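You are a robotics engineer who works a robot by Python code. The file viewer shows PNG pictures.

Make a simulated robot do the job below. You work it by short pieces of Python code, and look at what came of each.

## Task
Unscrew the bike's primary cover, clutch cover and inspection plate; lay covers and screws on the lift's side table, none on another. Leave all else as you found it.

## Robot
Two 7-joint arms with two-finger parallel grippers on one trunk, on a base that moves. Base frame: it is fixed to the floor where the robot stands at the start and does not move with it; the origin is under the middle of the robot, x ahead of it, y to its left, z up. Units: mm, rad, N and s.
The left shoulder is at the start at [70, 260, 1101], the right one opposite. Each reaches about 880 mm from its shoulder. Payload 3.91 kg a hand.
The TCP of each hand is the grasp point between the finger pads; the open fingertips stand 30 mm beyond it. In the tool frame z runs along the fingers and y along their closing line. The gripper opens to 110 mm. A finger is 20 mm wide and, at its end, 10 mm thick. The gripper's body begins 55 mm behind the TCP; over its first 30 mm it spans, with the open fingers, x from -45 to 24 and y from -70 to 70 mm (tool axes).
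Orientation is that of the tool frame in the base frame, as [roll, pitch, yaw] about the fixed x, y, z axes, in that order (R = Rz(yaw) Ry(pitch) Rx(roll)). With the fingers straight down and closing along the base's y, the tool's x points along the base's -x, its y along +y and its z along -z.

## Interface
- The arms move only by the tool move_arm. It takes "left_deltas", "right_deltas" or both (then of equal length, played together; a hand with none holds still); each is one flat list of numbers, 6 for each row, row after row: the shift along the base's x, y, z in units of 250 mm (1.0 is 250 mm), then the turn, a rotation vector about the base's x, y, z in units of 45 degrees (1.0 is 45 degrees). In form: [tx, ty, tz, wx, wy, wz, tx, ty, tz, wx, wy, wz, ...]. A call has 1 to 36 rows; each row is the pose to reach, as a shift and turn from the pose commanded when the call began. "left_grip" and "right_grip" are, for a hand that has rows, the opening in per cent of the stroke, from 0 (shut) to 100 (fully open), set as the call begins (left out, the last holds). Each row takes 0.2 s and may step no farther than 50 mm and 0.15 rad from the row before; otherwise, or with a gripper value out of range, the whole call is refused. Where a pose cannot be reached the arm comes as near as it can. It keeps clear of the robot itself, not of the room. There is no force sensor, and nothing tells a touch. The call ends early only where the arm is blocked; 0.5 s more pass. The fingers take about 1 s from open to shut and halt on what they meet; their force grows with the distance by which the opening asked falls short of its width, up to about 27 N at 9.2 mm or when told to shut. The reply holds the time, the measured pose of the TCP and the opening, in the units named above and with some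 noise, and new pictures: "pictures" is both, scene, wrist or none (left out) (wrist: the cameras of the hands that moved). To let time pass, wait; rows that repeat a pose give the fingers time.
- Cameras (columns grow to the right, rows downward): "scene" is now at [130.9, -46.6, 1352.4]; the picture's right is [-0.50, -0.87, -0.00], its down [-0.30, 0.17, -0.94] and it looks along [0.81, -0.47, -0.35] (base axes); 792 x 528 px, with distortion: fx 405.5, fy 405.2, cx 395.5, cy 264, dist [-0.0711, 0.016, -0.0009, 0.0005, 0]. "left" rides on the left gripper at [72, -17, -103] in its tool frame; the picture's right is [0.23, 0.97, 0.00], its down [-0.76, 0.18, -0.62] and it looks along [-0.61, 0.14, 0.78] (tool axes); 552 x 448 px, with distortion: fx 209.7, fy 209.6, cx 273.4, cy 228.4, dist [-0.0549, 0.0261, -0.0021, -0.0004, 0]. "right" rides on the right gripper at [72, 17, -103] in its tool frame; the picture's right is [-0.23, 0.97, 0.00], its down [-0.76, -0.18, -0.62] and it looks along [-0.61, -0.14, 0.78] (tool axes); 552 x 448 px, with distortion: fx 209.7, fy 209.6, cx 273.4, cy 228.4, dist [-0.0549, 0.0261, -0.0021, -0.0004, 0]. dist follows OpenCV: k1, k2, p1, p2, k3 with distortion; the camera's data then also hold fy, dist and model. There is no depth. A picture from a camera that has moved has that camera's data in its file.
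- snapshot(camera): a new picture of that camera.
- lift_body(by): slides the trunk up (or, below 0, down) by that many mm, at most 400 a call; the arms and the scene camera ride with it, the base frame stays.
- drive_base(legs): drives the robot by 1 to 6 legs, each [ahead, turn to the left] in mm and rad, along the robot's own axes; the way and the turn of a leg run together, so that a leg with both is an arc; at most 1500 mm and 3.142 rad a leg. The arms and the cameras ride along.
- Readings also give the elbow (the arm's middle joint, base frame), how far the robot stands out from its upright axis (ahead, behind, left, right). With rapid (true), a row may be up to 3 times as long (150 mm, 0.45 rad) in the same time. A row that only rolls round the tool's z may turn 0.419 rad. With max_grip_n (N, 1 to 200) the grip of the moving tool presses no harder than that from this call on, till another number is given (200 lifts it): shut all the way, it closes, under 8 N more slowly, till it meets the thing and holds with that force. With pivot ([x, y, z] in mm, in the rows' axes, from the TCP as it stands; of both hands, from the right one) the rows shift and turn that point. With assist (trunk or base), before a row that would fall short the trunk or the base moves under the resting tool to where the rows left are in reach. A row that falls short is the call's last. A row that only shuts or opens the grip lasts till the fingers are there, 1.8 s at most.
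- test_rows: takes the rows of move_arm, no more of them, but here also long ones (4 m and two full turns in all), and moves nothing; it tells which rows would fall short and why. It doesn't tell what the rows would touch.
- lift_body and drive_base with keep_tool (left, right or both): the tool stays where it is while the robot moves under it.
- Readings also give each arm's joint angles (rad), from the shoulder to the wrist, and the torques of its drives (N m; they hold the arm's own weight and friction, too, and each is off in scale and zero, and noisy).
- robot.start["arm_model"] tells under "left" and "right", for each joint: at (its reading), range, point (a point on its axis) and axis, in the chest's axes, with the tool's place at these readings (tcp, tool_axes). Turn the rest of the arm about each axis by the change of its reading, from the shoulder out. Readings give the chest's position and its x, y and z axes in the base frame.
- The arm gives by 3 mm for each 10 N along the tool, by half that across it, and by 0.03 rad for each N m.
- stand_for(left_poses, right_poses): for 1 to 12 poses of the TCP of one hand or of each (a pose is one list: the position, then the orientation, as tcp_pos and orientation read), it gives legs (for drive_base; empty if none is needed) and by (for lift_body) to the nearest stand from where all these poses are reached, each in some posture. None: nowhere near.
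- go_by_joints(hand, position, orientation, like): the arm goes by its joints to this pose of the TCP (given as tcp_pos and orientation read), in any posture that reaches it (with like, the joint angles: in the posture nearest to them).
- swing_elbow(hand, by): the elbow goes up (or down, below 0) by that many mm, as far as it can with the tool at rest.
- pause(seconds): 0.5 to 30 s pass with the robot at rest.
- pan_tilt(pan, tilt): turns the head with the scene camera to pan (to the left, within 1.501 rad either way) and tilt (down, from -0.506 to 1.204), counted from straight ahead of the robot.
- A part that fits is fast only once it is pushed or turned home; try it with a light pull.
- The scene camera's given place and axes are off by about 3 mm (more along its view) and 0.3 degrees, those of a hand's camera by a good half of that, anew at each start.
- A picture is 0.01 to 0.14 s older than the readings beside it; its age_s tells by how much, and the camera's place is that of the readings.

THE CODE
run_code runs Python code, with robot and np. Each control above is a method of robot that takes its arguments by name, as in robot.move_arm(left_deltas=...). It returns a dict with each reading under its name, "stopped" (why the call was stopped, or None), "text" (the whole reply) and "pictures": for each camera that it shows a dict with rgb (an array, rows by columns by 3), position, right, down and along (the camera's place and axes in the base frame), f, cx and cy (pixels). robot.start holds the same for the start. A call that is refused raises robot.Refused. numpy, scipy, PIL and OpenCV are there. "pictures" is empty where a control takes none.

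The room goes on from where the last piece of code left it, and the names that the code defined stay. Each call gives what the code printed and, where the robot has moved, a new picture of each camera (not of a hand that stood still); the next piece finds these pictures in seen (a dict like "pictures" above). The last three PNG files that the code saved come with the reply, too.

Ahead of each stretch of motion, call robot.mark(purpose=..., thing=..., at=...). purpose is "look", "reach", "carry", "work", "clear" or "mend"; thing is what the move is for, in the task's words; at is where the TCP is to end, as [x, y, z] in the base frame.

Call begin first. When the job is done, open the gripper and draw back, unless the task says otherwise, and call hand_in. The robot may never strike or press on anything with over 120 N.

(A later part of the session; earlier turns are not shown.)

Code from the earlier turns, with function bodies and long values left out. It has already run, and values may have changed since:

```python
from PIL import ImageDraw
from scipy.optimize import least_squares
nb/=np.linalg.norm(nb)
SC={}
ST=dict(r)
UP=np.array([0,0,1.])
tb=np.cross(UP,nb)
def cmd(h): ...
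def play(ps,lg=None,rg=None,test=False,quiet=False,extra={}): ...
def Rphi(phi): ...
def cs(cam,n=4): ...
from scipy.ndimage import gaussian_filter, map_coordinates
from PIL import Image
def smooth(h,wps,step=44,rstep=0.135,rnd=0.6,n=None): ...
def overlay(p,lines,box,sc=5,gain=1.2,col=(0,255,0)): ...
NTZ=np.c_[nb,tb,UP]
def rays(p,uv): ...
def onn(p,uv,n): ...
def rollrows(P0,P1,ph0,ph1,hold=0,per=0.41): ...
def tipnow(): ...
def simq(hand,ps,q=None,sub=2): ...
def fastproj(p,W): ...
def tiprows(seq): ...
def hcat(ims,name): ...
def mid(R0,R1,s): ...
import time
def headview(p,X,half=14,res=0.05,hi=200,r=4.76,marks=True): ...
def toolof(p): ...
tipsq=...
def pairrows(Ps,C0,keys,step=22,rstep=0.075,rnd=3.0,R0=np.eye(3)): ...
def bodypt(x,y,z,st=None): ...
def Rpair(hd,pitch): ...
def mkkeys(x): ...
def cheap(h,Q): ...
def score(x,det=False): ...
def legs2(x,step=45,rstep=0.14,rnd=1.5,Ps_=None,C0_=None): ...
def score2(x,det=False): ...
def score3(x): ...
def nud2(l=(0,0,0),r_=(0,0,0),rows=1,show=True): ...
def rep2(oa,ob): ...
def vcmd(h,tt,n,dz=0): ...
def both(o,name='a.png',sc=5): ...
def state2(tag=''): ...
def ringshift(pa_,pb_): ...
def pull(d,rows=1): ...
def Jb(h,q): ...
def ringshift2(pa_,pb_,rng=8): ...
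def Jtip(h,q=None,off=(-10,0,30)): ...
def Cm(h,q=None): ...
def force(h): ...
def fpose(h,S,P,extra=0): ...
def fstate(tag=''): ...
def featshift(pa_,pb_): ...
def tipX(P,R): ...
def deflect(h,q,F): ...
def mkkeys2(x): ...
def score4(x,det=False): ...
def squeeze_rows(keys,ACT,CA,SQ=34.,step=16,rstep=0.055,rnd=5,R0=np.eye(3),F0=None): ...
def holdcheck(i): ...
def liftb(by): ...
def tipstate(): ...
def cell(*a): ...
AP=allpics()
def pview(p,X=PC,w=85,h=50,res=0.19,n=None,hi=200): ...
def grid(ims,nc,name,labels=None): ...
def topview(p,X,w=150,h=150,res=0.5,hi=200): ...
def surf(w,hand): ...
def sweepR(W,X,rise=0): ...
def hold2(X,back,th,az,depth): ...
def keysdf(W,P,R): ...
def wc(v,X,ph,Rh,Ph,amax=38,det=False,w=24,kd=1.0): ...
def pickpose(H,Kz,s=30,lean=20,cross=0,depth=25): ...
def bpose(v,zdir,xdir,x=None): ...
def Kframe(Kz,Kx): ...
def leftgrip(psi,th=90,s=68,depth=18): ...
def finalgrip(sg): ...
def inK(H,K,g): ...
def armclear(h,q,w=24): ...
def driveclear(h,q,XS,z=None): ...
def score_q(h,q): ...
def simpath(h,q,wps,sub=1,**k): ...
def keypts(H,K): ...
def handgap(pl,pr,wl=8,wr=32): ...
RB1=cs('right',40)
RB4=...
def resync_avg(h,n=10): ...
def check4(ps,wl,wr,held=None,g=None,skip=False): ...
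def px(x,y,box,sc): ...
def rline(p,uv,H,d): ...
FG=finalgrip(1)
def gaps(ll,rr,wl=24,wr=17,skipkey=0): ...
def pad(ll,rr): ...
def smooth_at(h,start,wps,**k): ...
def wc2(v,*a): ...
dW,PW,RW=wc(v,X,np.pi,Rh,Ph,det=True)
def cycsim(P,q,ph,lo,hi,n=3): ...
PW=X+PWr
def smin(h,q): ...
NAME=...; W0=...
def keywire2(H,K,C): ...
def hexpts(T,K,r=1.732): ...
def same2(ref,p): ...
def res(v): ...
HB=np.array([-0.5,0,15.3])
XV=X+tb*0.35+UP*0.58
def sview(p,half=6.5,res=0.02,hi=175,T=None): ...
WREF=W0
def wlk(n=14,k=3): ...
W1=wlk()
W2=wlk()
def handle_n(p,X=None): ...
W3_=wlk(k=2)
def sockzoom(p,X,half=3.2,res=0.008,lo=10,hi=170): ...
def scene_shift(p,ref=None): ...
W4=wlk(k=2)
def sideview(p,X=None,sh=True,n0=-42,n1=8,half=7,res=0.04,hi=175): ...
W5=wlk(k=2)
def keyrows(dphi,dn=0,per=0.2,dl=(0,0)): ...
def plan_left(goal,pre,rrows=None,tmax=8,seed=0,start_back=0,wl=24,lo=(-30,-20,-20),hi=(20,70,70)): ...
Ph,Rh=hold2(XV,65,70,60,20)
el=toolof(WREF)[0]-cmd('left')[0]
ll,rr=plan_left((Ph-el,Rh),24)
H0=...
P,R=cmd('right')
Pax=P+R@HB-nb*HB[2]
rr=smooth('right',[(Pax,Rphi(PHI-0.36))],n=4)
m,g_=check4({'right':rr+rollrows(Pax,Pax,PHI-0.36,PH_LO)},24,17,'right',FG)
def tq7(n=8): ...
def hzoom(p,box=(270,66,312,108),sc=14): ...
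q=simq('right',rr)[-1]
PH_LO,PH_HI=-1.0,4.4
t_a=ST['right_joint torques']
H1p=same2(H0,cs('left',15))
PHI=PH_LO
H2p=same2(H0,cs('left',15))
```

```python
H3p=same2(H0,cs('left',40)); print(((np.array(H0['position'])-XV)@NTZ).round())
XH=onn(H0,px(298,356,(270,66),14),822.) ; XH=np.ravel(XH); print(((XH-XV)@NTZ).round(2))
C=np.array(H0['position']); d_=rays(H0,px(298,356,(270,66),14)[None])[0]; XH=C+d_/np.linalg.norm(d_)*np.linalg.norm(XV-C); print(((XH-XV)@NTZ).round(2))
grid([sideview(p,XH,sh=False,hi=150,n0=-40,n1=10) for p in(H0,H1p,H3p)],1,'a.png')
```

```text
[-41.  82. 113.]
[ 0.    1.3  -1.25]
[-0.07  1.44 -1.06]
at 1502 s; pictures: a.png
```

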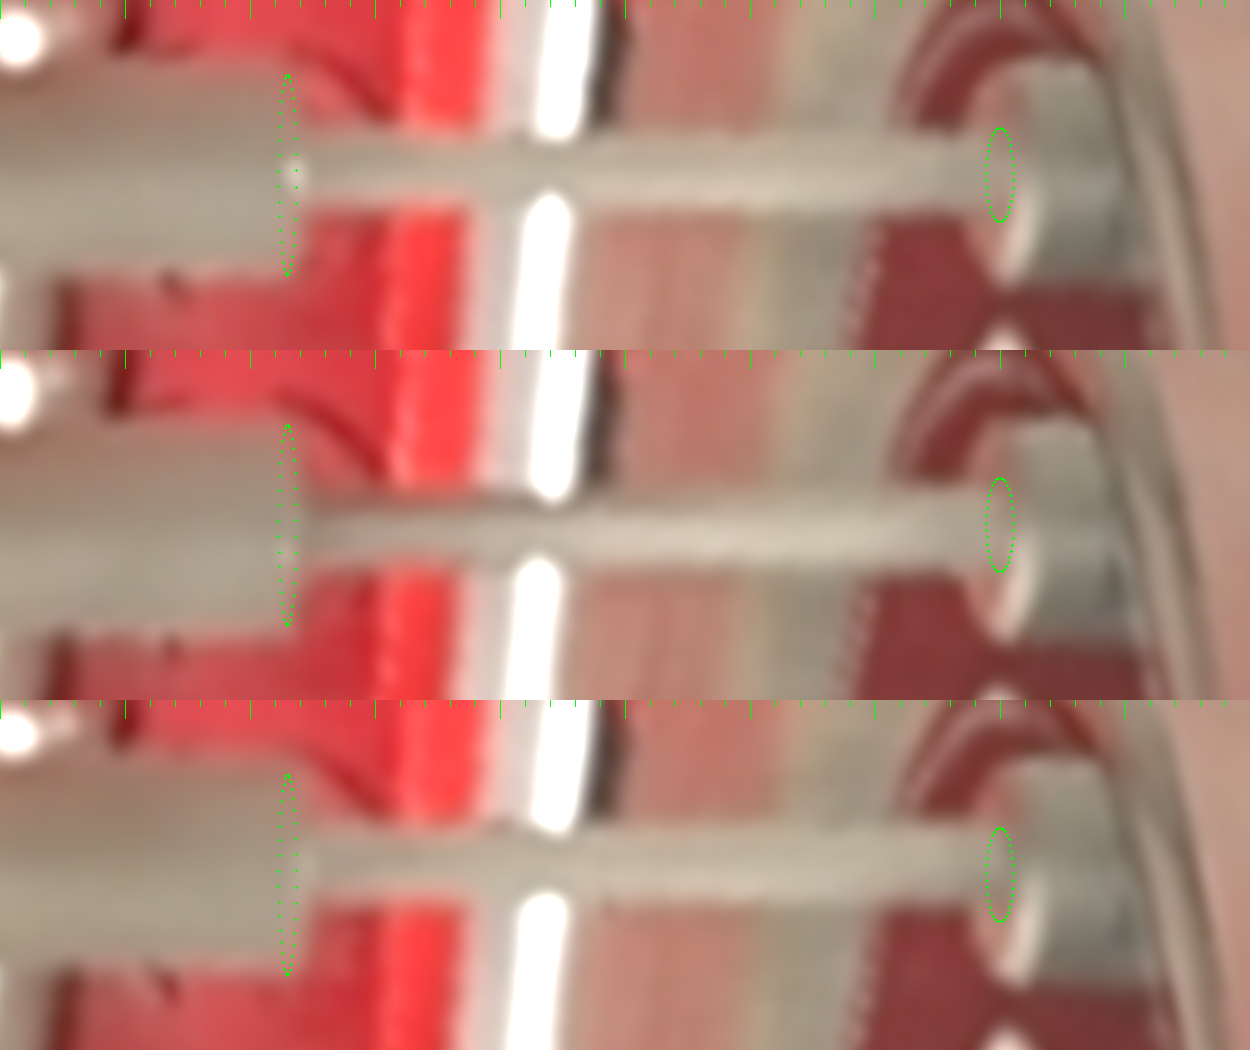

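```python
def toprect(p,half=5.5,res=0.025,sh=True):
    d=scene_shift(p) if sh else (0,0); g_=np.arange(-half,half,res); A,B=np.meshgrid(-g_,-g_); W=XV+(A[...,None]+d[0])*tb+(B[...,None]+d[1])*UP; uv=fastproj(p,W); im=np.asarray(p['rgb'],np.float32)
    return np.stack([map_coordinates(im[...,c],[uv[...,1],uv[...,0]],order=3) for c in range(3)],-1)
def dots(I,half=5.5,res=0.025,col=(0,255,0)):
    d=ImageDraw.Draw(I); c=half/res
    for a in np.arange(6)*np.pi/3: x,y=c-1.732*np.cos(a)/res,c-1.732*np.sin(a)/res; d.ellipse([x-2,y-2,x+2,y+2],fill=col)
    return I
ims=[];im2=[]
for p in(W1,W2,W3_,W5):
    a=toprect(p); g=a.mean(-1); ims.append(dots(Image.fromarray((np.clip((g-55)/(125-55),0,1)*255).astype(np.uint8)).convert('RGB')))
    h=(a[...,0]-a[...,1])/(g+10); im2.append(dots(Image.fromarray((np.clip((h-0.03)/0.17,0,1)*255).astype(np.uint8)).convert('RGB')))
grid(ims+im2,4,'a.png')
hcat([overlay(RB1,[],(15,195,190,250),7,gain=1.3),overlay(RB4,[],(140,180,200,215),11,gain=1.3)],'b.png')
```

```text
at 1502 s; pictures: a.png, b.png
```

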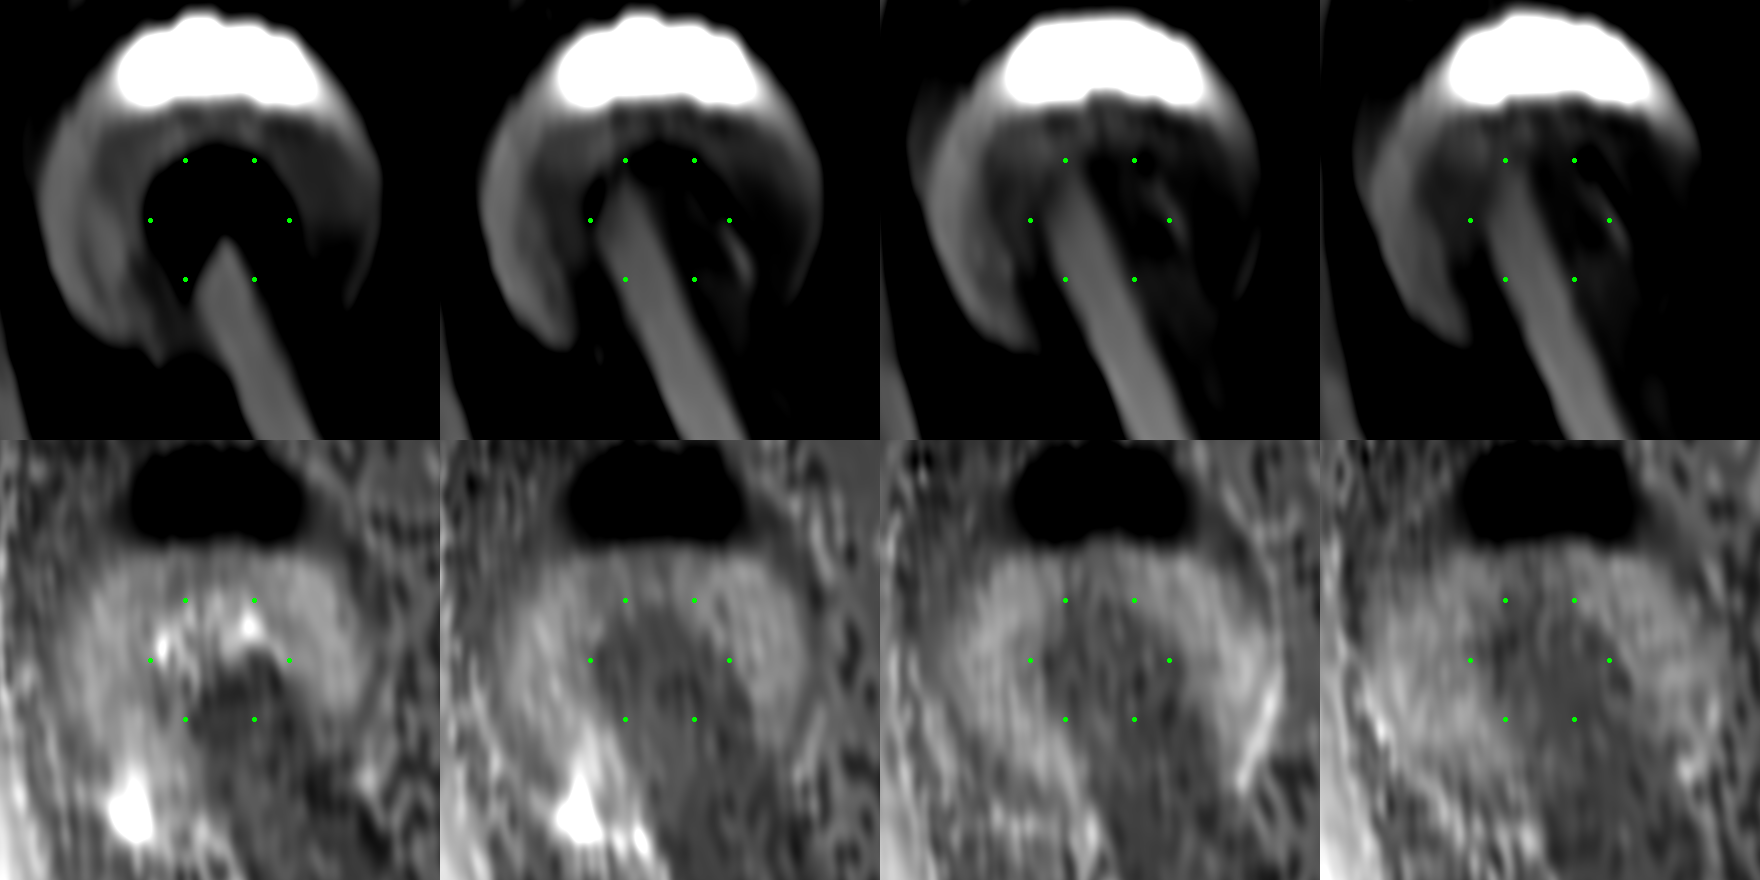

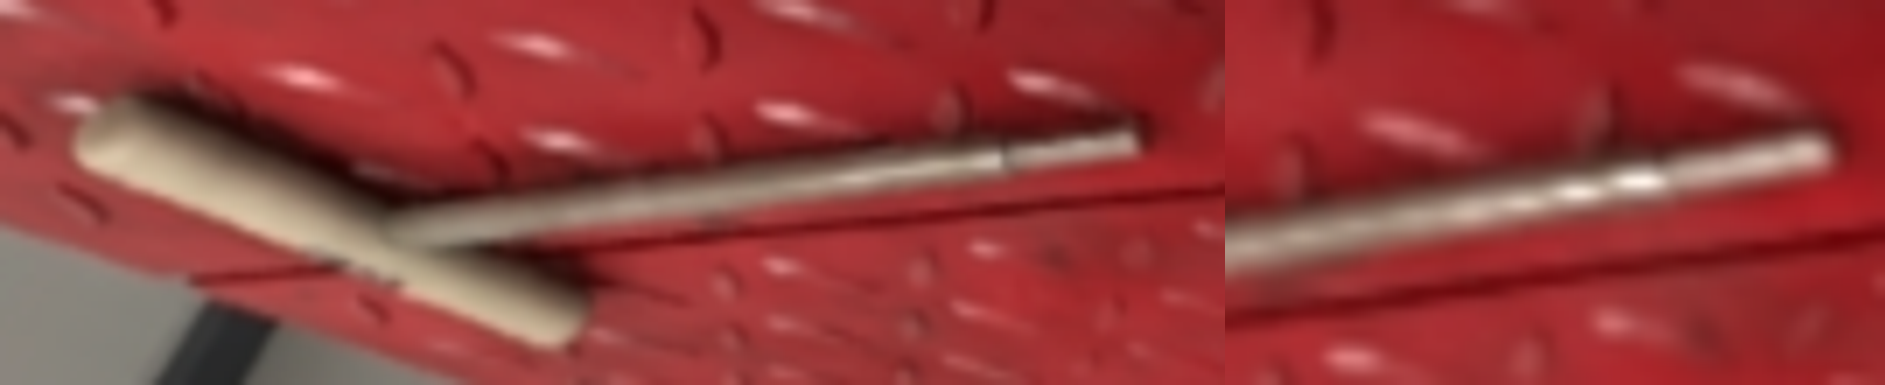

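```python
cands=[]; seenid=set()
for nm,Xs in SC.items():
    if nm.startswith('pl'): continue
    for k,p in AP.items():
        if 'dist' not in p or p['rgb'].shape[1]>600 or k.startswith('AP.'): continue
        d=Xs-np.array(p['position'])
        if d@np.array(p['along'])<0.45*np.linalg.norm(d) or d@nb<0.72*np.linalg.norm(d): continue
        uv=fastproj(p,np.array([Xs,Xs+tb,Xs+UP]))
        if 8<uv[0,0]<544 and 8<uv[0,1]<200 and (nm,id(p['rgb'])) not in seenid:
            seenid.add((nm,id(p['rgb']))); cands.append((round(float(np.linalg.svd(uv[1:]-uv[0],compute_uv=False)[1]),2),k,nm))
cands.sort(reverse=True); sel=[]; cnt={}
for c in cands:
    cnt[c[2]]=cnt.get(c[2],0)+1
    if cnt[c[2]]<=4: sel.append(c)
sel=sel[:15]; print(sel)
grid([headview(AP[k],SC[nm]+nb*2,half=9,res=0.045,hi=150,r=3) for _,k,nm in sel],5,'a.png',[c[1]+' '+c[2] for c in sel])
```

```text
[(4.44, 'ref', 'dL'), (4.44, 'g.q7', 'dL'), (4.44, 'g.q5', 'dL'), (4.44, 'g.H2', 'dL'), (3.74, 'cands.Ck_', 'dR'), (3.72, 'cands.REFp', 'dR'), (2.62, 'g.Ck_', 'toprear'), (2.61, 'g.REFp', 'toprear'), (2.42, 'g.W5', 'topcorner'), (2.4, 'g.W4', 'topcorner'), (2.33, 'Wb', 'topmid'), (2.32, 'g.Wa', 'topmid'), (2.32, 'g.W3_', 'topmid'), (2.32, 'g.W2', 'topmid'), (2.2, 'g.raw', 'c2')]
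at 1502 s; pictures: a.png
```

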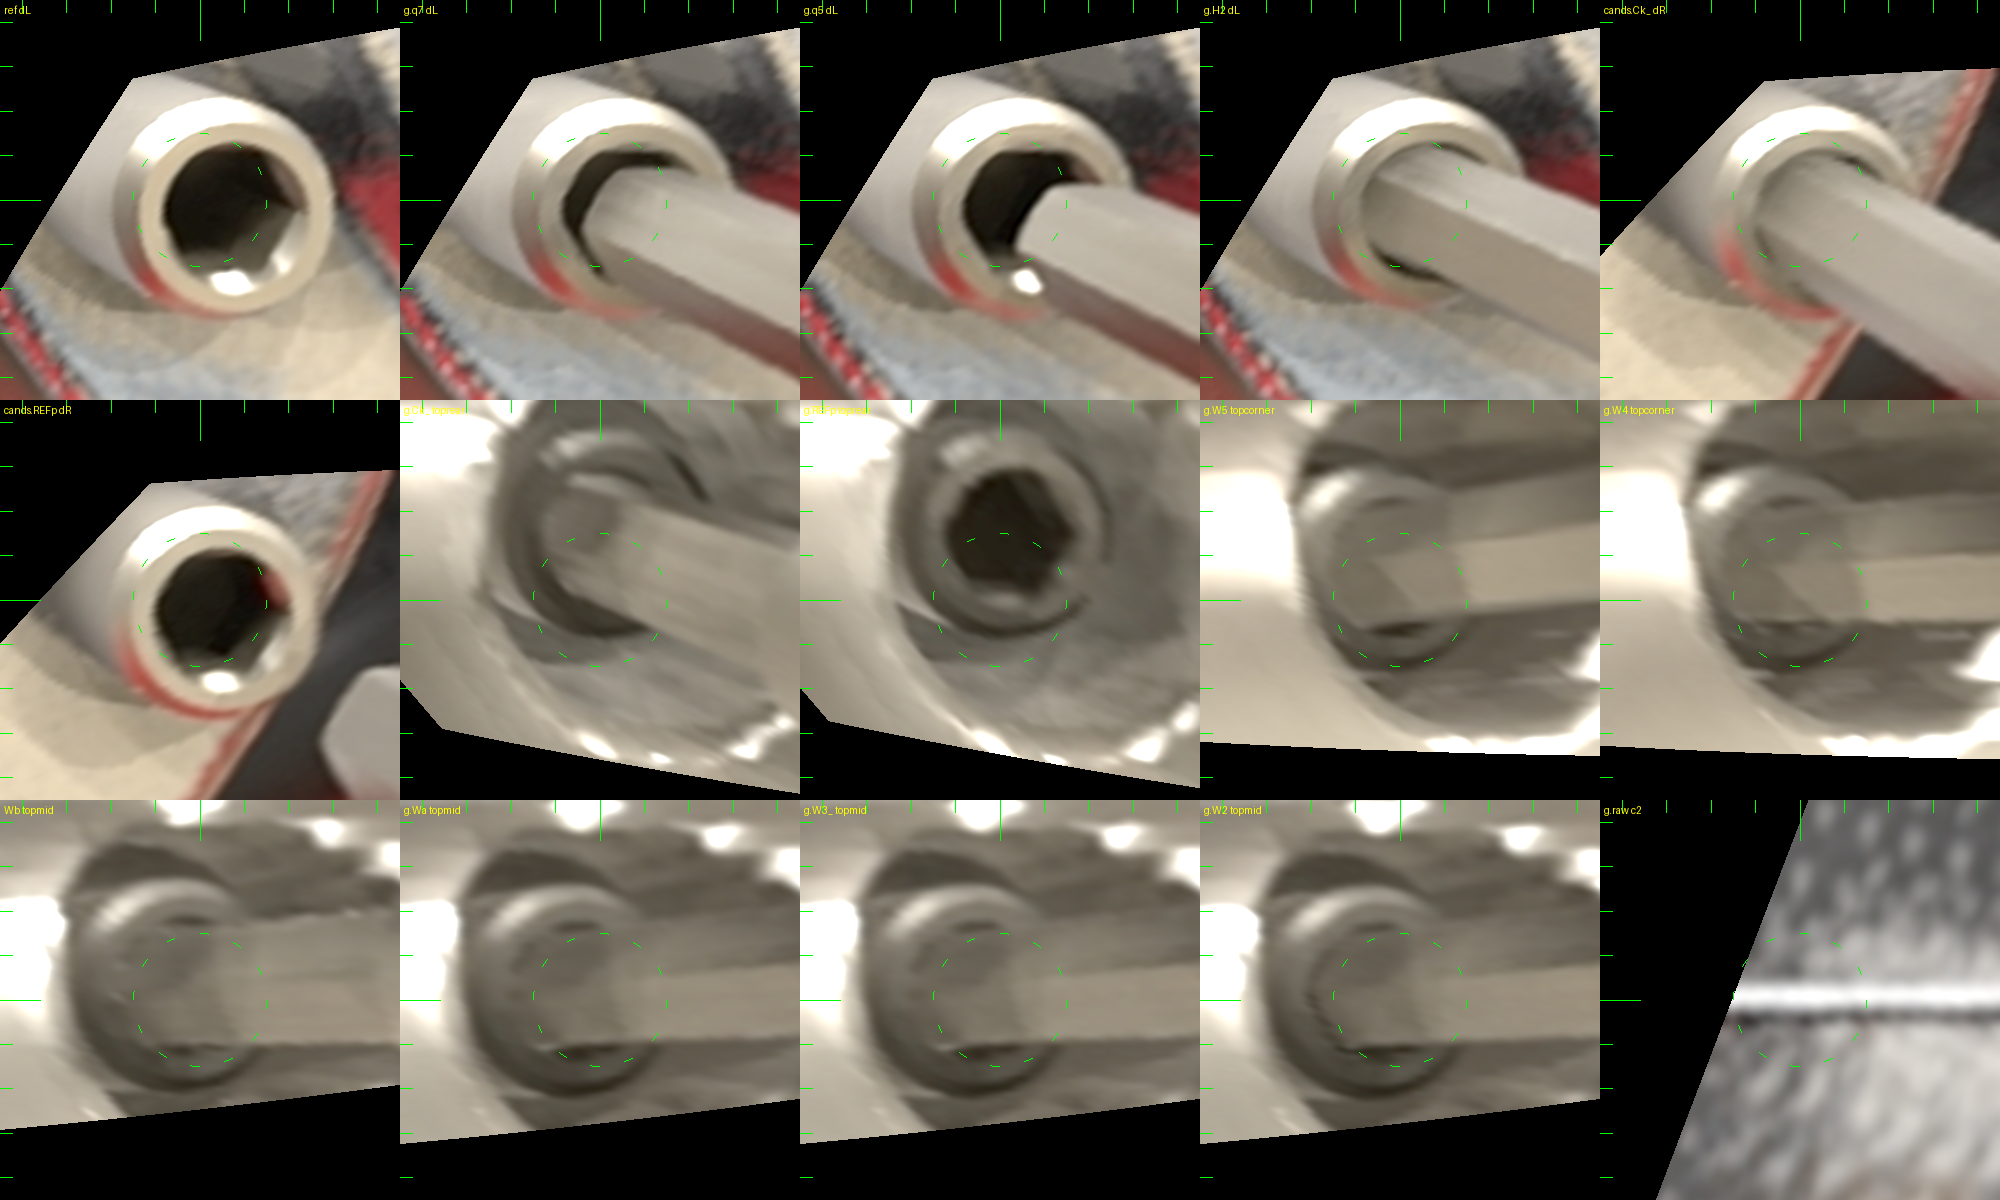

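```python
def regpatch(a,b,c,half,mask=None):
    ys,xs=np.mgrid[-half[1]:half[1]+0.1:0.5,-half[0]:half[0]+0.1:0.5]; m=np.ones(xs.shape,bool) if mask is None else mask(xs,ys)
    f=lambda p,d:np.stack([map_coordinates(gaussian_filter(np.asarray(p['rgb'],np.float32)[...,k],0.5),[c[1]+ys[m]+d[1],c[0]+xs[m]+d[0]],order=3) for k in range(3)],-1); A=f(a,(0,0))
    def e(d): B=f(b,d); return ((B*A.sum()/B.sum())-A).ravel()
    return least_squares(e,[0.01,0.01],diff_step=None,jac=lambda d:np.stack([(e(d+v)-e(d-v))/0.2 for v in np.eye(2)*0.1],1),loss='soft_l1',f_scale=6).x
def rise(p,ref=None):
    ref=H0 if ref is None else ref; u=fastproj(ref,np.array([XH,XH-nb])); dv=u[1]-u[0]
    pl=regpatch(ref,p,u[0]+[21,5],(9,6)); hd_=regpatch(ref,p,u[0]+[4.6,0.3],(2.5,3)); ks=fastproj(ref,XH-nb*28); sh=regpatch(ref,p,ks,(8,4))
    return dict(head=round(float((hd_-pl)@dv/(dv@dv)),2),key=round(float((sh-pl)@dv/(dv@dv)),2),plate=pl.round(2).tolist())
print(rise(H1p),rise(H3p))
robot.mark(purpose='mend',thing='check that the key drives the '+NAME,at=[float(v) for v in Pax-nb*4])
play({'right':[(Pax-nb*2.2,Rphi(PHI)),(Pax-nb*3.8,Rphi(PHI))]}); H4p=same2(H0,cs('left',25)); print(rise(H4p))
grid([sideview(p,XH,sh=False,hi=150,n0=-40,n1=10) for p in(H0,H3p,H4p)],1,'a.png')
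```

```text
{'head': -0.07, 'key': -0.01, 'plate': [0.35, 0.44]} {'head': -0.01, 'key': 0.01, 'plate': [0.08, -0.31]}
right t 1502.4 pos [ 727.2 -364.2 1011.1] err [-0.9  0.5 -0.7] rot err [ 0.    -0.008  0.005] w 15.9 q [ 1.3  -0.07 -1.2   1.93 -1.18 -1.77 -1.84]
{'head': 0.11, 'key': -0.09, 'plate': [0.68, 2.03]}
at 1502 s; pictures: scene, a.png
```

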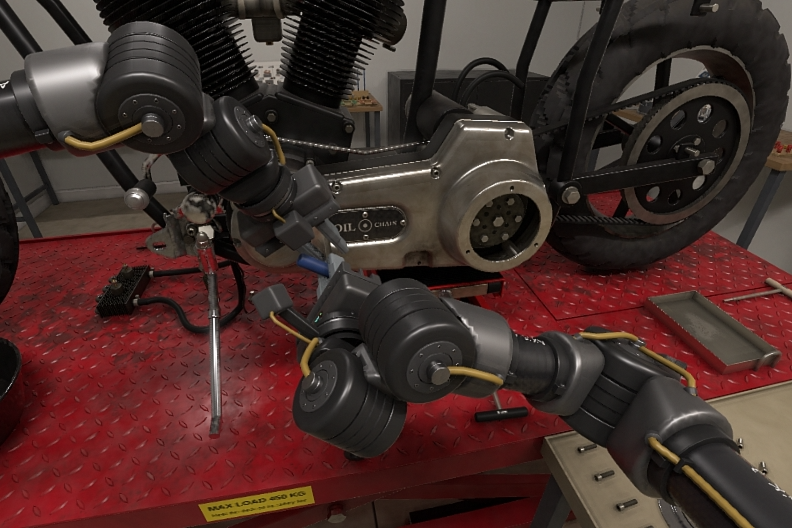

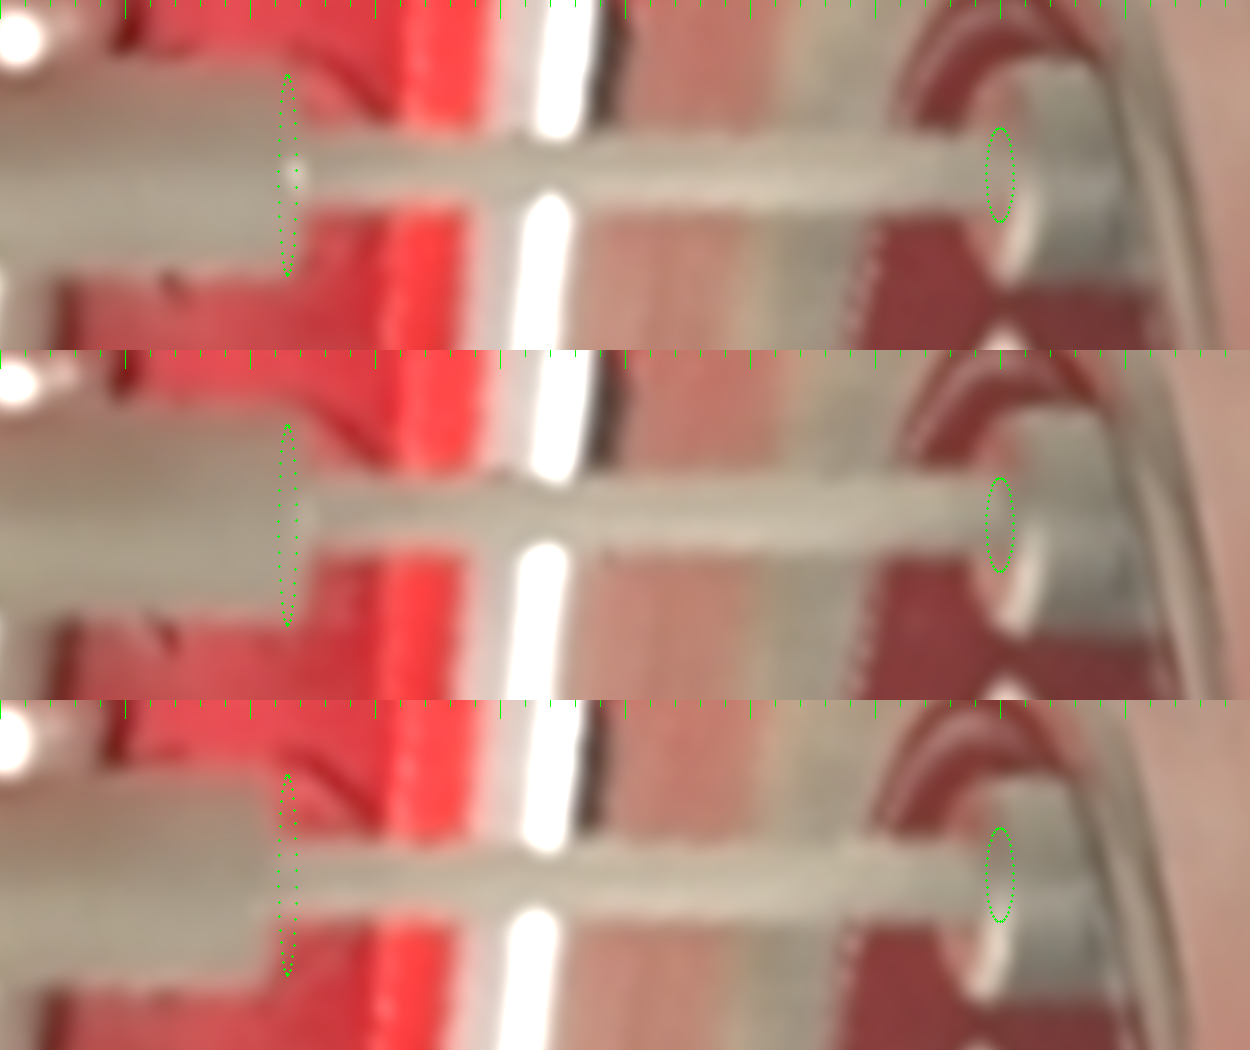

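```python
TIP=np.array([0,0,135.3]); HB=np.array([0,0,15.3])
robot.mark(purpose='mend',thing='seat the key in the '+NAME,at=[float(v) for v in Pax-nb*2])
vv=np.array([0.41,0.91]); uu=np.array([-0.81,0.59]); seq=[]
for s,a,dn in((0.35,-0.11,0.5),(0.65,0.02,0.9),(0.9,-0.11,1.1),(1.15,0.02,1.2),(1.4,-0.05,1.3)):
    l=-vv*s+uu*0.2; seq.append(([dn,l[0],l[1]],a))
tiprows(seq); PHI-=0.05; H5p=same2(H0,cs('left',25)); print(rise(H5p))
grid([sideview(p,XH,sh=False,hi=150,n0=-40,n1=10) for p in(H4p,H5p)],1,'a.png')
```

```text
{'head': 0.05, 'key': -0.04, 'plate': [0.46, 1.16]}
at 1504 s; pictures: scene, a.png
```

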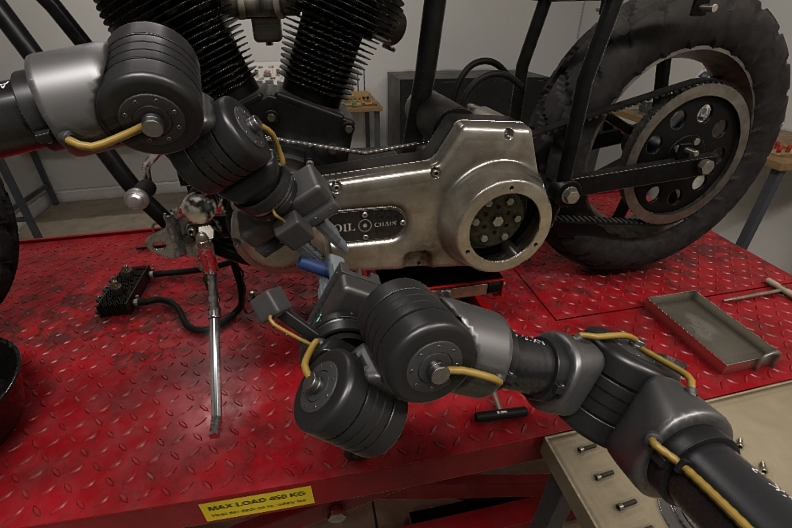

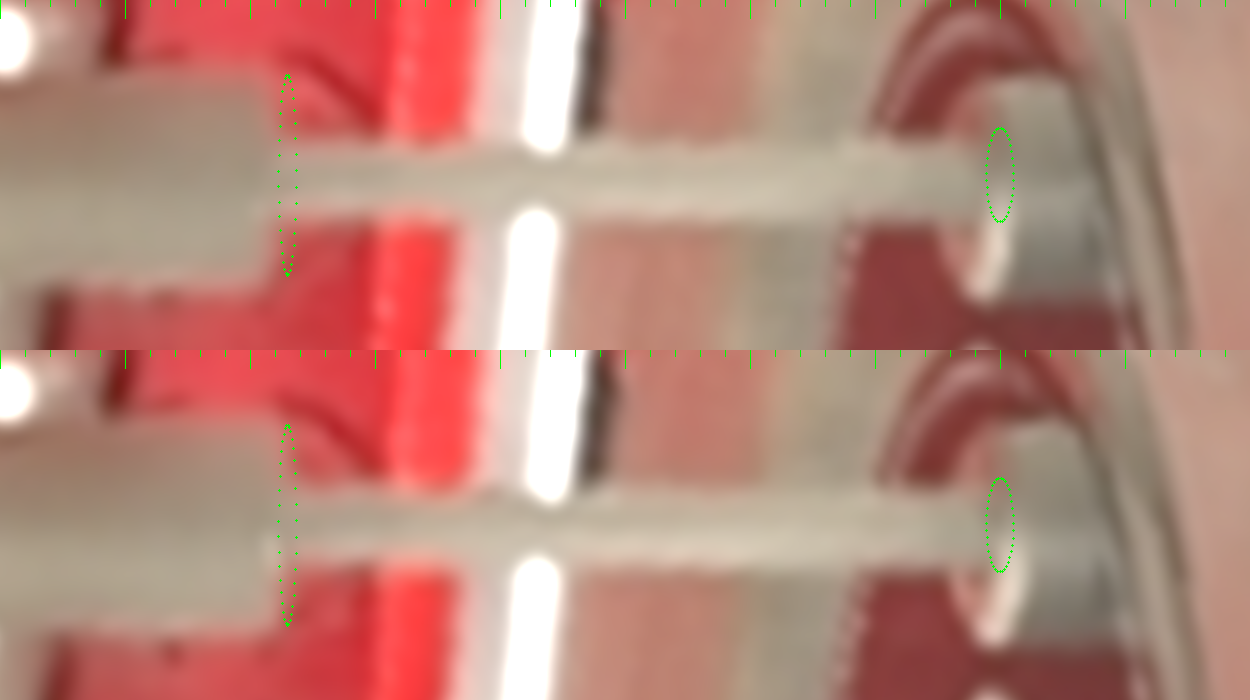

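```python
tiprows([([-2.5,0,0],0),([-5.0,0,0],0)]); H6p=same2(H0,cs('left',30)); print(rise(H6p))
grid([sideview(p,XH,sh=False,hi=150,n0=-40,n1=10) for p in(H4p,H6p)],1,'a.png')
```

```text
{'head': 0.0, 'key': 2.35, 'plate': [0.9, 2.69]}
at 1504 s; pictures: scene, a.png
```

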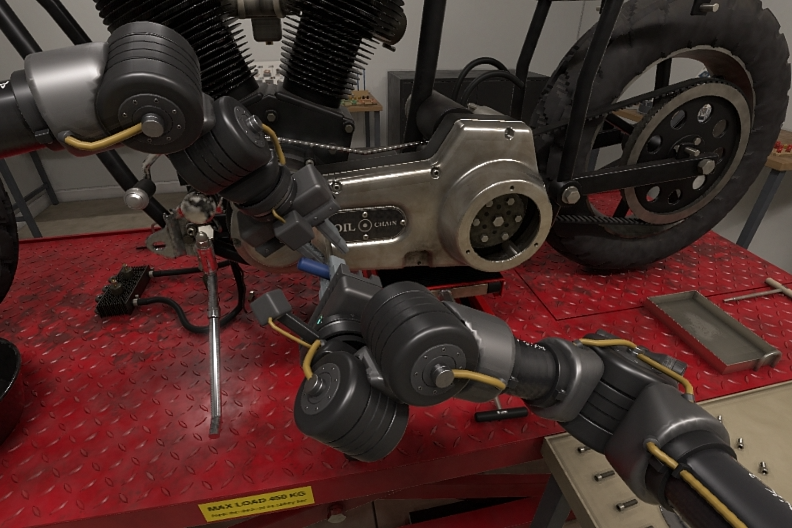

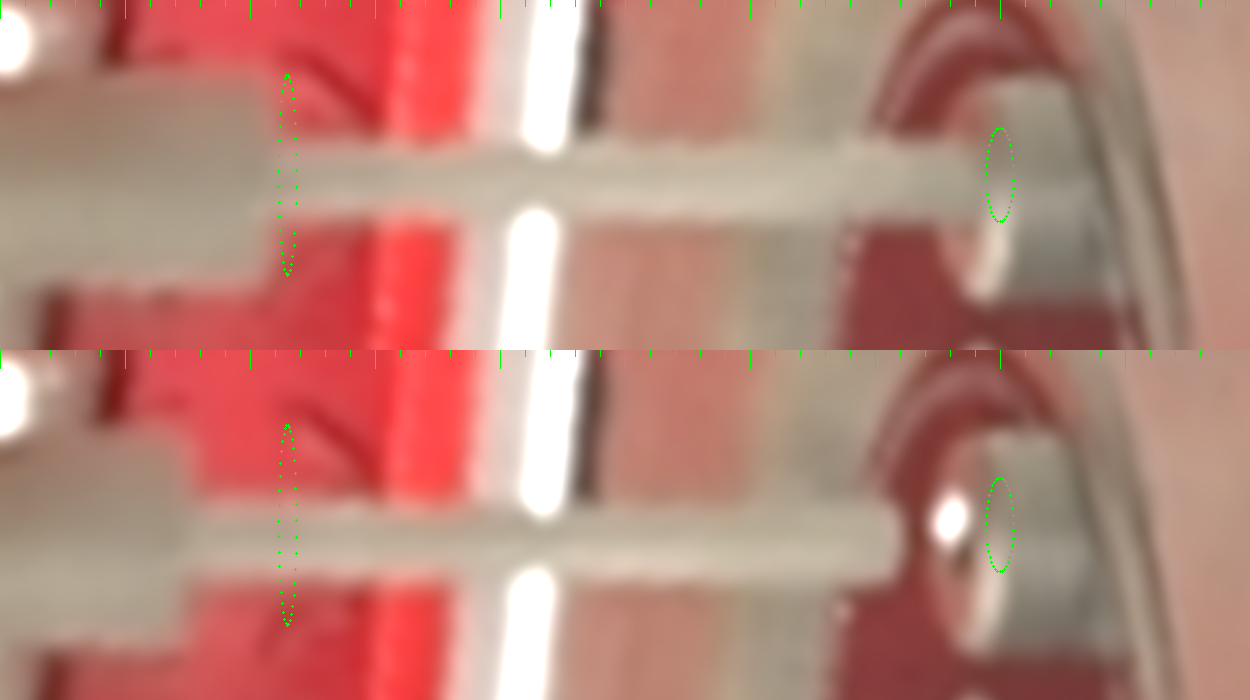

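```python
Pnow=cmd('right')[0]; Pb=XV+nb*((Pnow-XV)@nb-0.5)+tb*0.4-UP*1.7; PHI_old=PHI
rr=rollrows(Pnow,Pnow,PHI,np.pi-0.14)+[(Pb,Rphi(np.pi))]
ll,_=plan_left((PW,RW),0,start_back=24,rrows=[rr[-1]],tmax=6); best=None
for d in range(0,len(rr)+1):
    l2,r2=pad([cmd('left')]*d+ll,rr); g=gaps(l2,r2).min(0)
    if g[0]>12 and g[1]>5: break
print(d,g); ps={'left':l2,'right':r2}; m,g_=check4(ps,24,17,'right',FG)
if g_[0]>8 and m[6]>0.05 and 'every row' in play(ps,test=True)['text']:
    robot.mark(purpose='mend',thing='centre the key on the '+NAME,at=[float(v) for v in Pb])
    play(ps); PHI=np.pi
    def setref():
        """new picture, with the camera's pose shifted so that the plate lies as in the first one"""
        global WREF
        p=cs('left',20); d=scene_shift(p,W0); q=dict(p); q['position']=np.array(p['position'])-d[0]*tb-d[1]*UP; WREF=q; print('shift',d.round(2),scene_shift(q,W0).round(2)); return q
    W6=setref(); WH=[sview(W6)]; hcat([sideview(W6,sh=False),WH[0]],'a.png')
```

```text
gaps [16. 12. 12.  8.] rows 13
1 [12.92   7.107 11.543  7.154]
rows 14 {'arms': 6.0, 'envL': 10.0, 'envR': 89.0, 'forearms': 40.0, 'furn': 169.0, 'mgL': 0.26, 'mgR': 0.23} qL [ 1.99  0.35 -1.48  1.68 -1.21  0.01  1.61] qR [ 1.61  0.03 -1.74  1.99 -0.03 -1.71  1.77]
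   hand-hand, arm-arm, key-hand, key-env [ 9. 48.  7. -5.] at [ 7 11  0  3]
every row is in reach
left t 1508.3 pos [ 768.3 -439.7 1055.3] err [ 1.1  0.7 -0.8] rot err [-0.     0.004  0.004] w 24.3 q [ 1.98  0.35 -1.46  1.67 -1.22  0.    1.61]
right t 1508.3 pos [ 724.4 -365.7 1010.8] err [ 0.5 -0.2 -0.3] rot err [-0.003  0.007 -0.003] w 15.9 q [ 1.6   0.03 -1.73  1.99 -0.03 -1.71  1.76]
shift [ 0.46 -1.6 ] [ 0. -0.]
at 1508 s; pictures: scene, right, left, a.png
```

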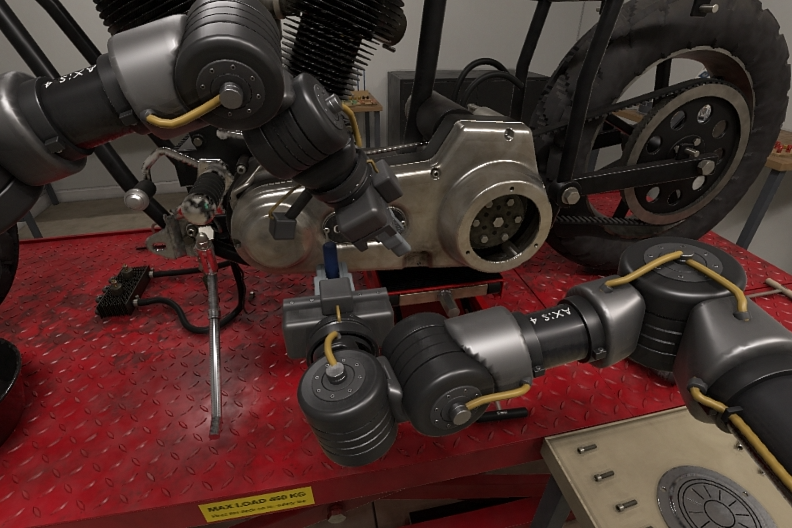

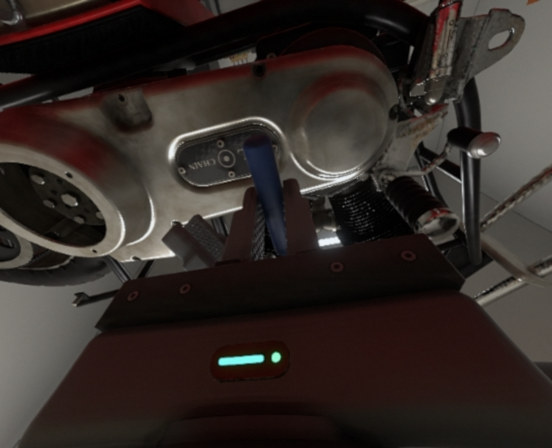

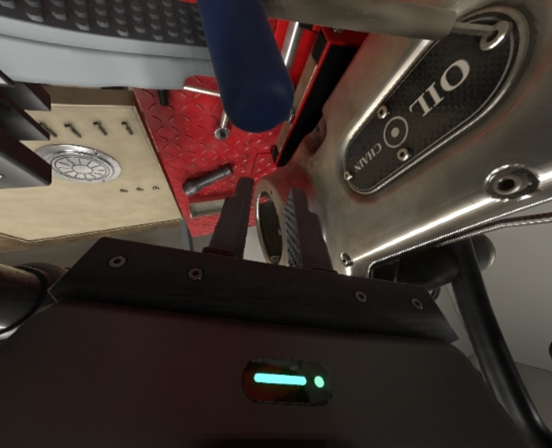

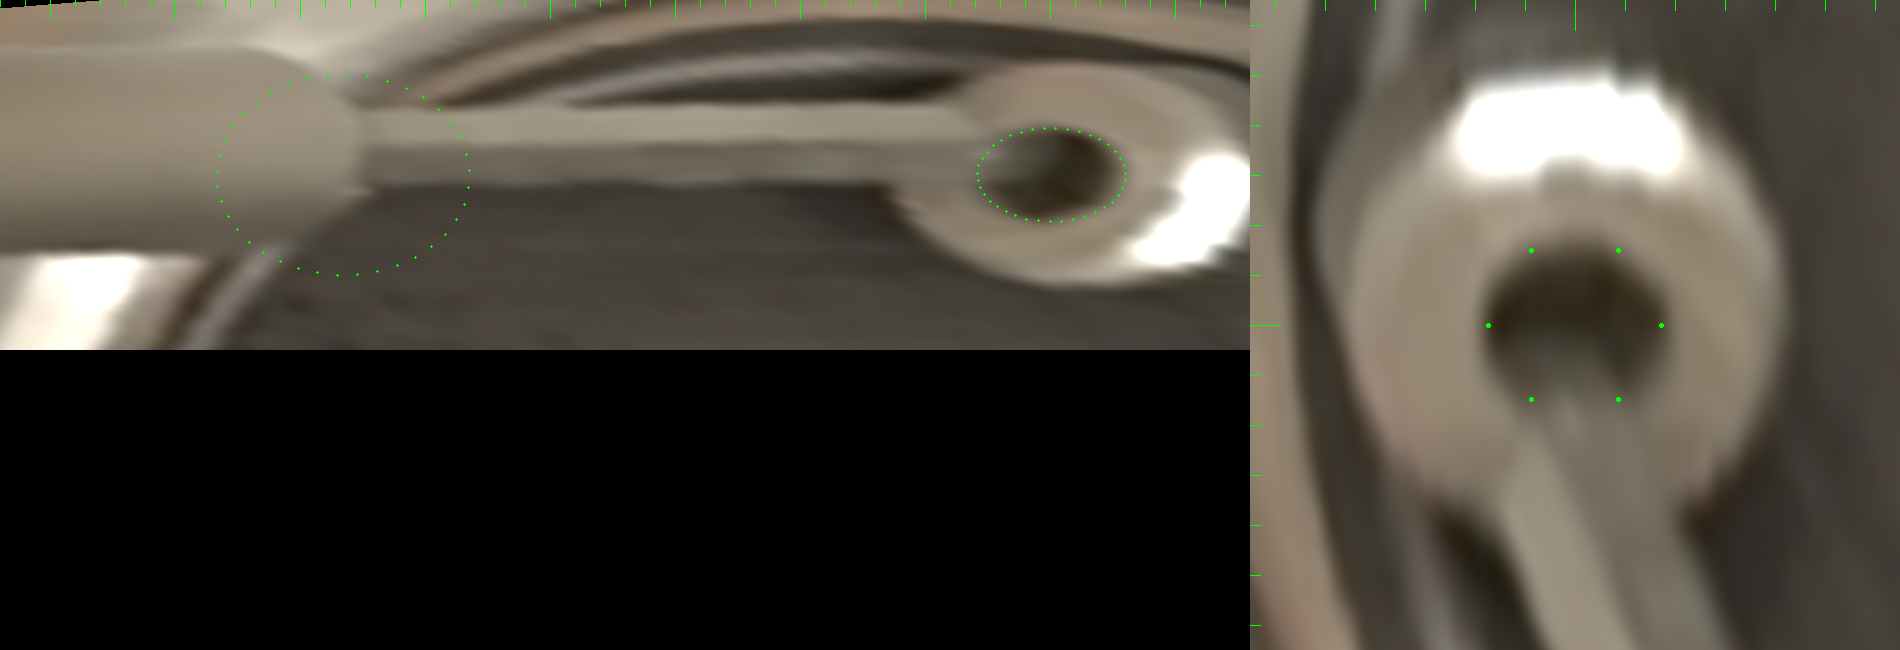

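```python
def vu(p,X=None):
    X=XV if X is None else X; v=np.array(p['position'])-X; h=-(v@nb); v=v-nb*(v@nb); l=np.linalg.norm(v); v/=l; return v,np.cross(nb,v),h/l
def kmeas(p,sh=True,a0=0.,u0=0.):
    """apparent depth of the tip and its offset across the view"""
    v,u,k=vu(p); d=scene_shift(p) if sh else (0,0); X=XV+d[0]*tb+d[1]*UP; im=np.asarray(p['rgb'],np.float32).mean(-1)
    S=lambda n,b:map_coordinates(im,fastproj(p,X+np.asarray(n)[...,None]*nb+np.asarray(b)[...,None]*u)[...,::-1].reshape(-1,2).T,order=3).reshape(np.shape(n))
    bs=np.arange(-5,5,0.02)+u0; c=[]
    for n0 in(-15,-11):
        N,B=np.meshgrid(np.arange(n0-2,n0+2,0.25)+min(a0,0),bs); pr=S(N,B).mean(1); g=np.gradient(gaussian_filter(pr,3)); i=np.argmax(g); j=i+120+np.argmin(g[i+120:i+200]); c.append((bs[i],bs[j]))
    c=np.mean(c,0); uc=c.mean(); ns=np.arange(-36,-18,0.02)+a0; e=[]
    for b in(2.3,2.7,3.1):
        pr=gaussian_filter(S(ns,np.full(len(ns),uc+b)),5); g=np.gradient(pr); i=np.argmin(g); e.append(ns[i]-np.sqrt(4.1**2-b*b)*(k*1.0-28.3/np.linalg.norm((np.array(p['position'])-XV)@v)))
    return np.round([np.median(e)+KA0,uc,c[1]-c[0],np.ptp(e)],2)
KA0=28.3; WREF=W0
for p in(W1,W2,W3_,W4,W5): print(kmeas(p))
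WREF=W6; m6=kmeas(W6,a0=-4); print(m6,((tipnow()-XV)@NTZ).round(2))
v_,u_,k_=vu(W6); d=(-m6[1]*u_+0.75*v_)@NTZ; dn=2.9-(tipnow()-XV)@nb
tiprows([([dn*0.35,d[1],d[2]],0),([dn*0.7,d[1],d[2]],0),([dn,d[1],d[2]],0)]); W7=same2(WREF,cs('left',20)); print(kmeas(W7),scene_shift(W7).round(2),((tipnow()-XV)@NTZ).round(2))
hcat([sideview(W7),dots(Image.fromarray((np.clip(toprect(W7)/175,0,1)**0.75*255).astype(np.uint8)))],'a.png')
```

```text
[-2.59  0.14  3.14  0.2 ]
[ 0.39 -0.15  3.16  0.16]
[1.03 0.09 3.17 0.38]
[1.51 0.08 3.26 0.36]
[ 1.63 -0.04  3.02  0.24]
[-3.78 -1.23  3.05  0.4 ] [-1.65  0.4  -1.7 ]
[-0.32  0.48  3.08  0.4 ] [ 0.14 -0.2 ] [ 2.9  -0.43 -0.52]
at 1509 s; pictures: scene, right, a.png
```

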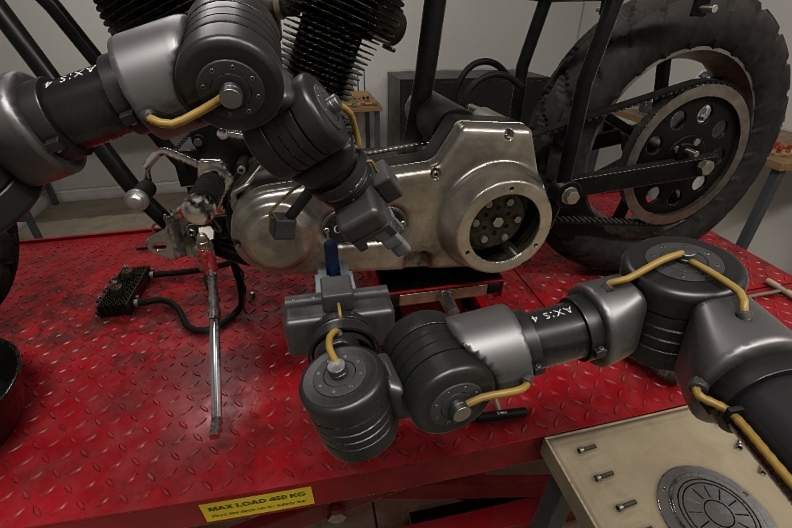

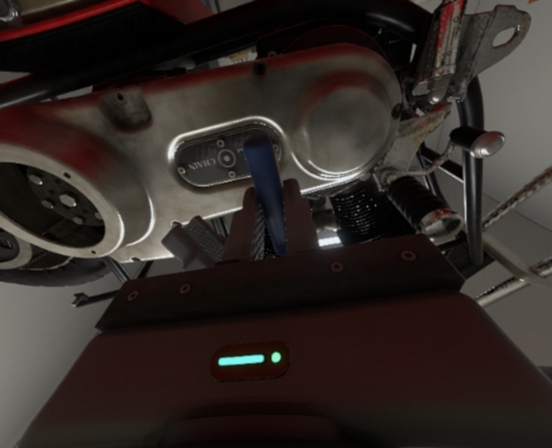

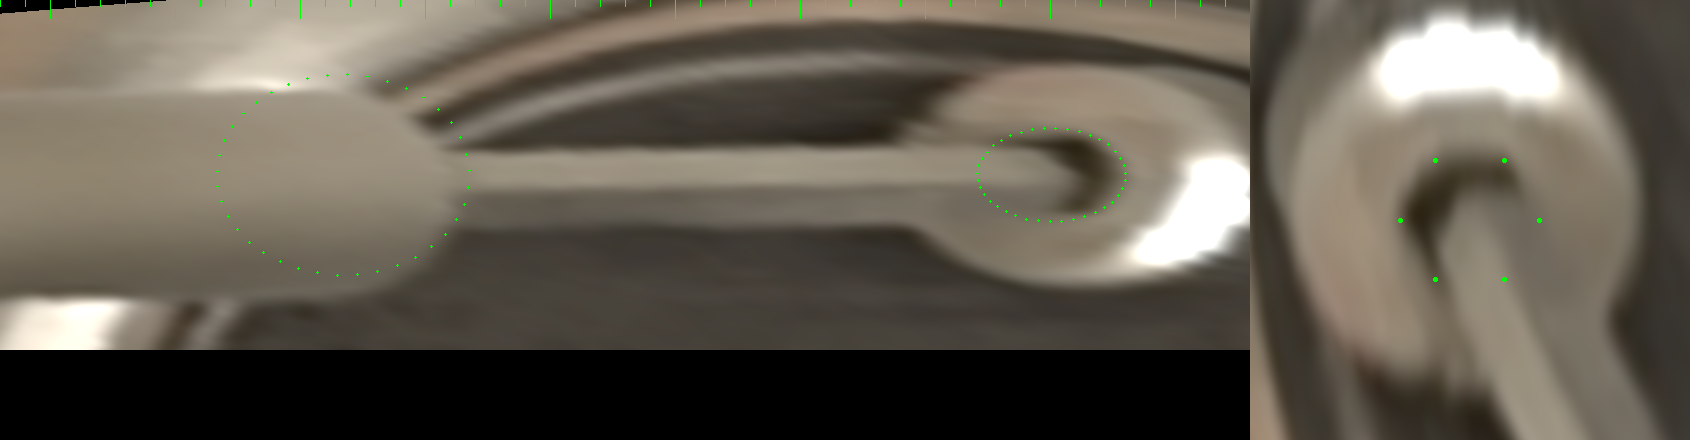

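```python
def knudge(du,dv,lift=1.0,dn=0.0,roll=0):
    v_,u_,k_=vu(WREF); d=(du*u_+dv*v_)@NTZ; seq=[([-lift,d[1]*0.5,d[2]*0.5],0),([-lift,d[1],d[2]],roll)] if lift else []
    tiprows(seq+[([dn*0.5-lift*0.3,d[1],d[2]],-roll),([dn,d[1],d[2]],0)]); return klook()
KH_=[]
def klook(a0=0):
    p=same2(WREF,cs('left',20)); print('apparent, across',kmeas(p,a0=a0),'flex',scene_shift(p).round(2),'cmd',((tipnow()-XV)@NTZ).round(2))
    I=Image.new('RGB',(1690,440)); I.paste(sideview(p),(0,0)); I.paste(dots(Image.fromarray((np.clip(toprect(p)/175,0,1)**0.75*255).astype(np.uint8))),(1250,0)); KH_.append(I); grid(KH_[-2:],1,'a.png'); return p
W8=knudge(-0.42,0.25,lift=1.0,dn=0.3)
```

```text
apparent, across [-0.1  -0.01  3.21  0.26] flex [ 0.11 -0.12] cmd [ 3.2   0.06 -0.46]
at 1510 s; pictures: scene, right, a.png
```

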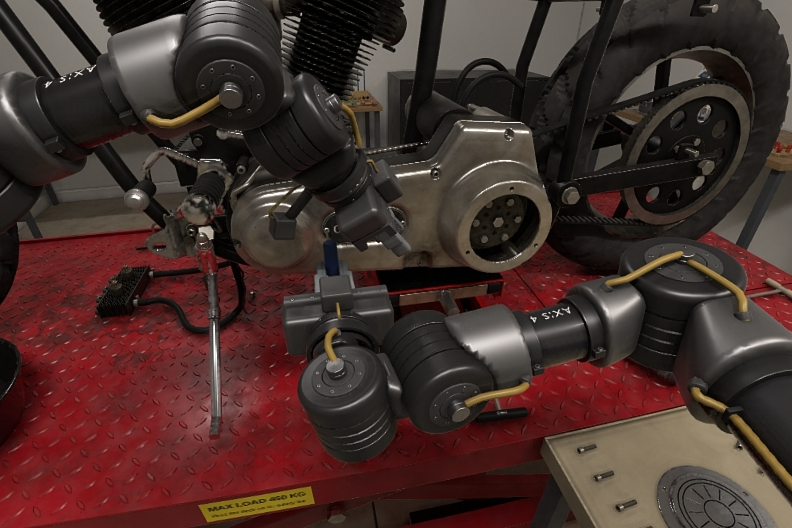

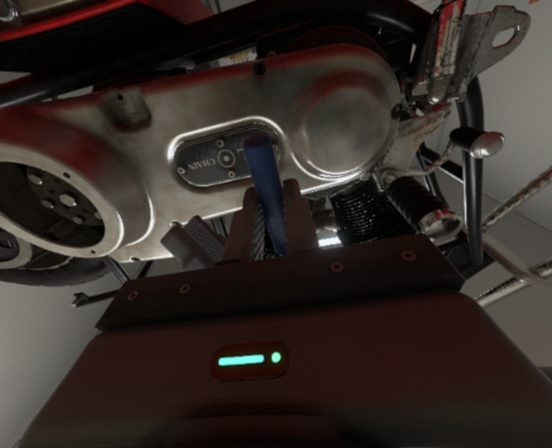

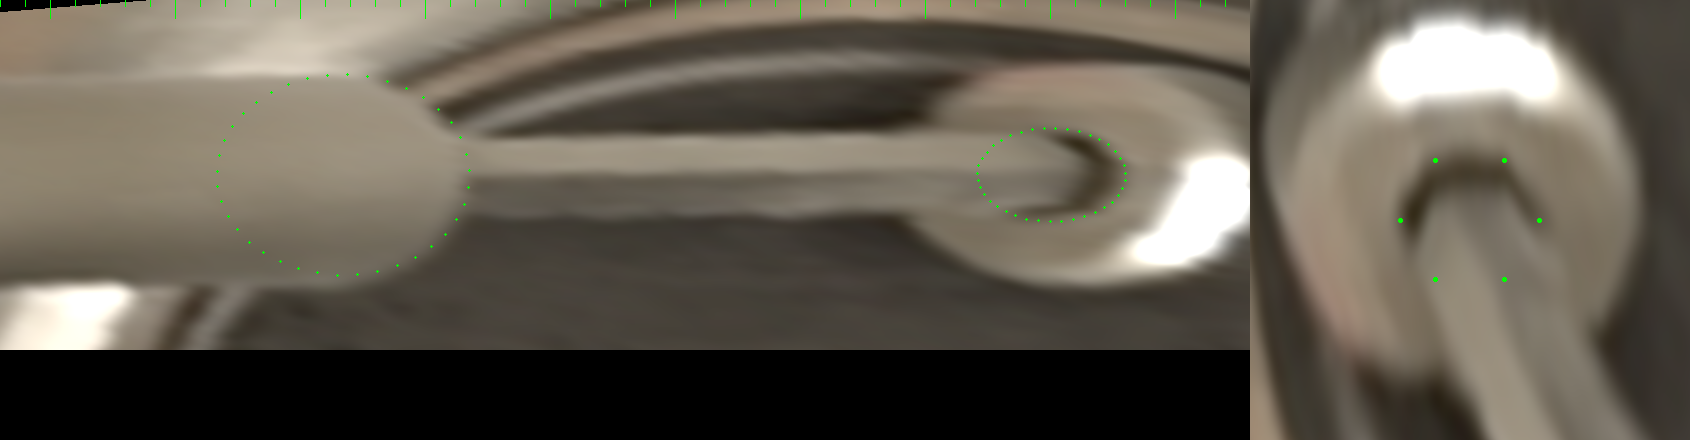

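```python
tiprows([([1.1,0,0],0)]); W9=klook()
```

```text
apparent, across [0.   0.01 3.17 0.22] flex [ 0.2  -0.16] cmd [ 4.3   0.06 -0.46]
at 1511 s; pictures: scene, right, a.png
```

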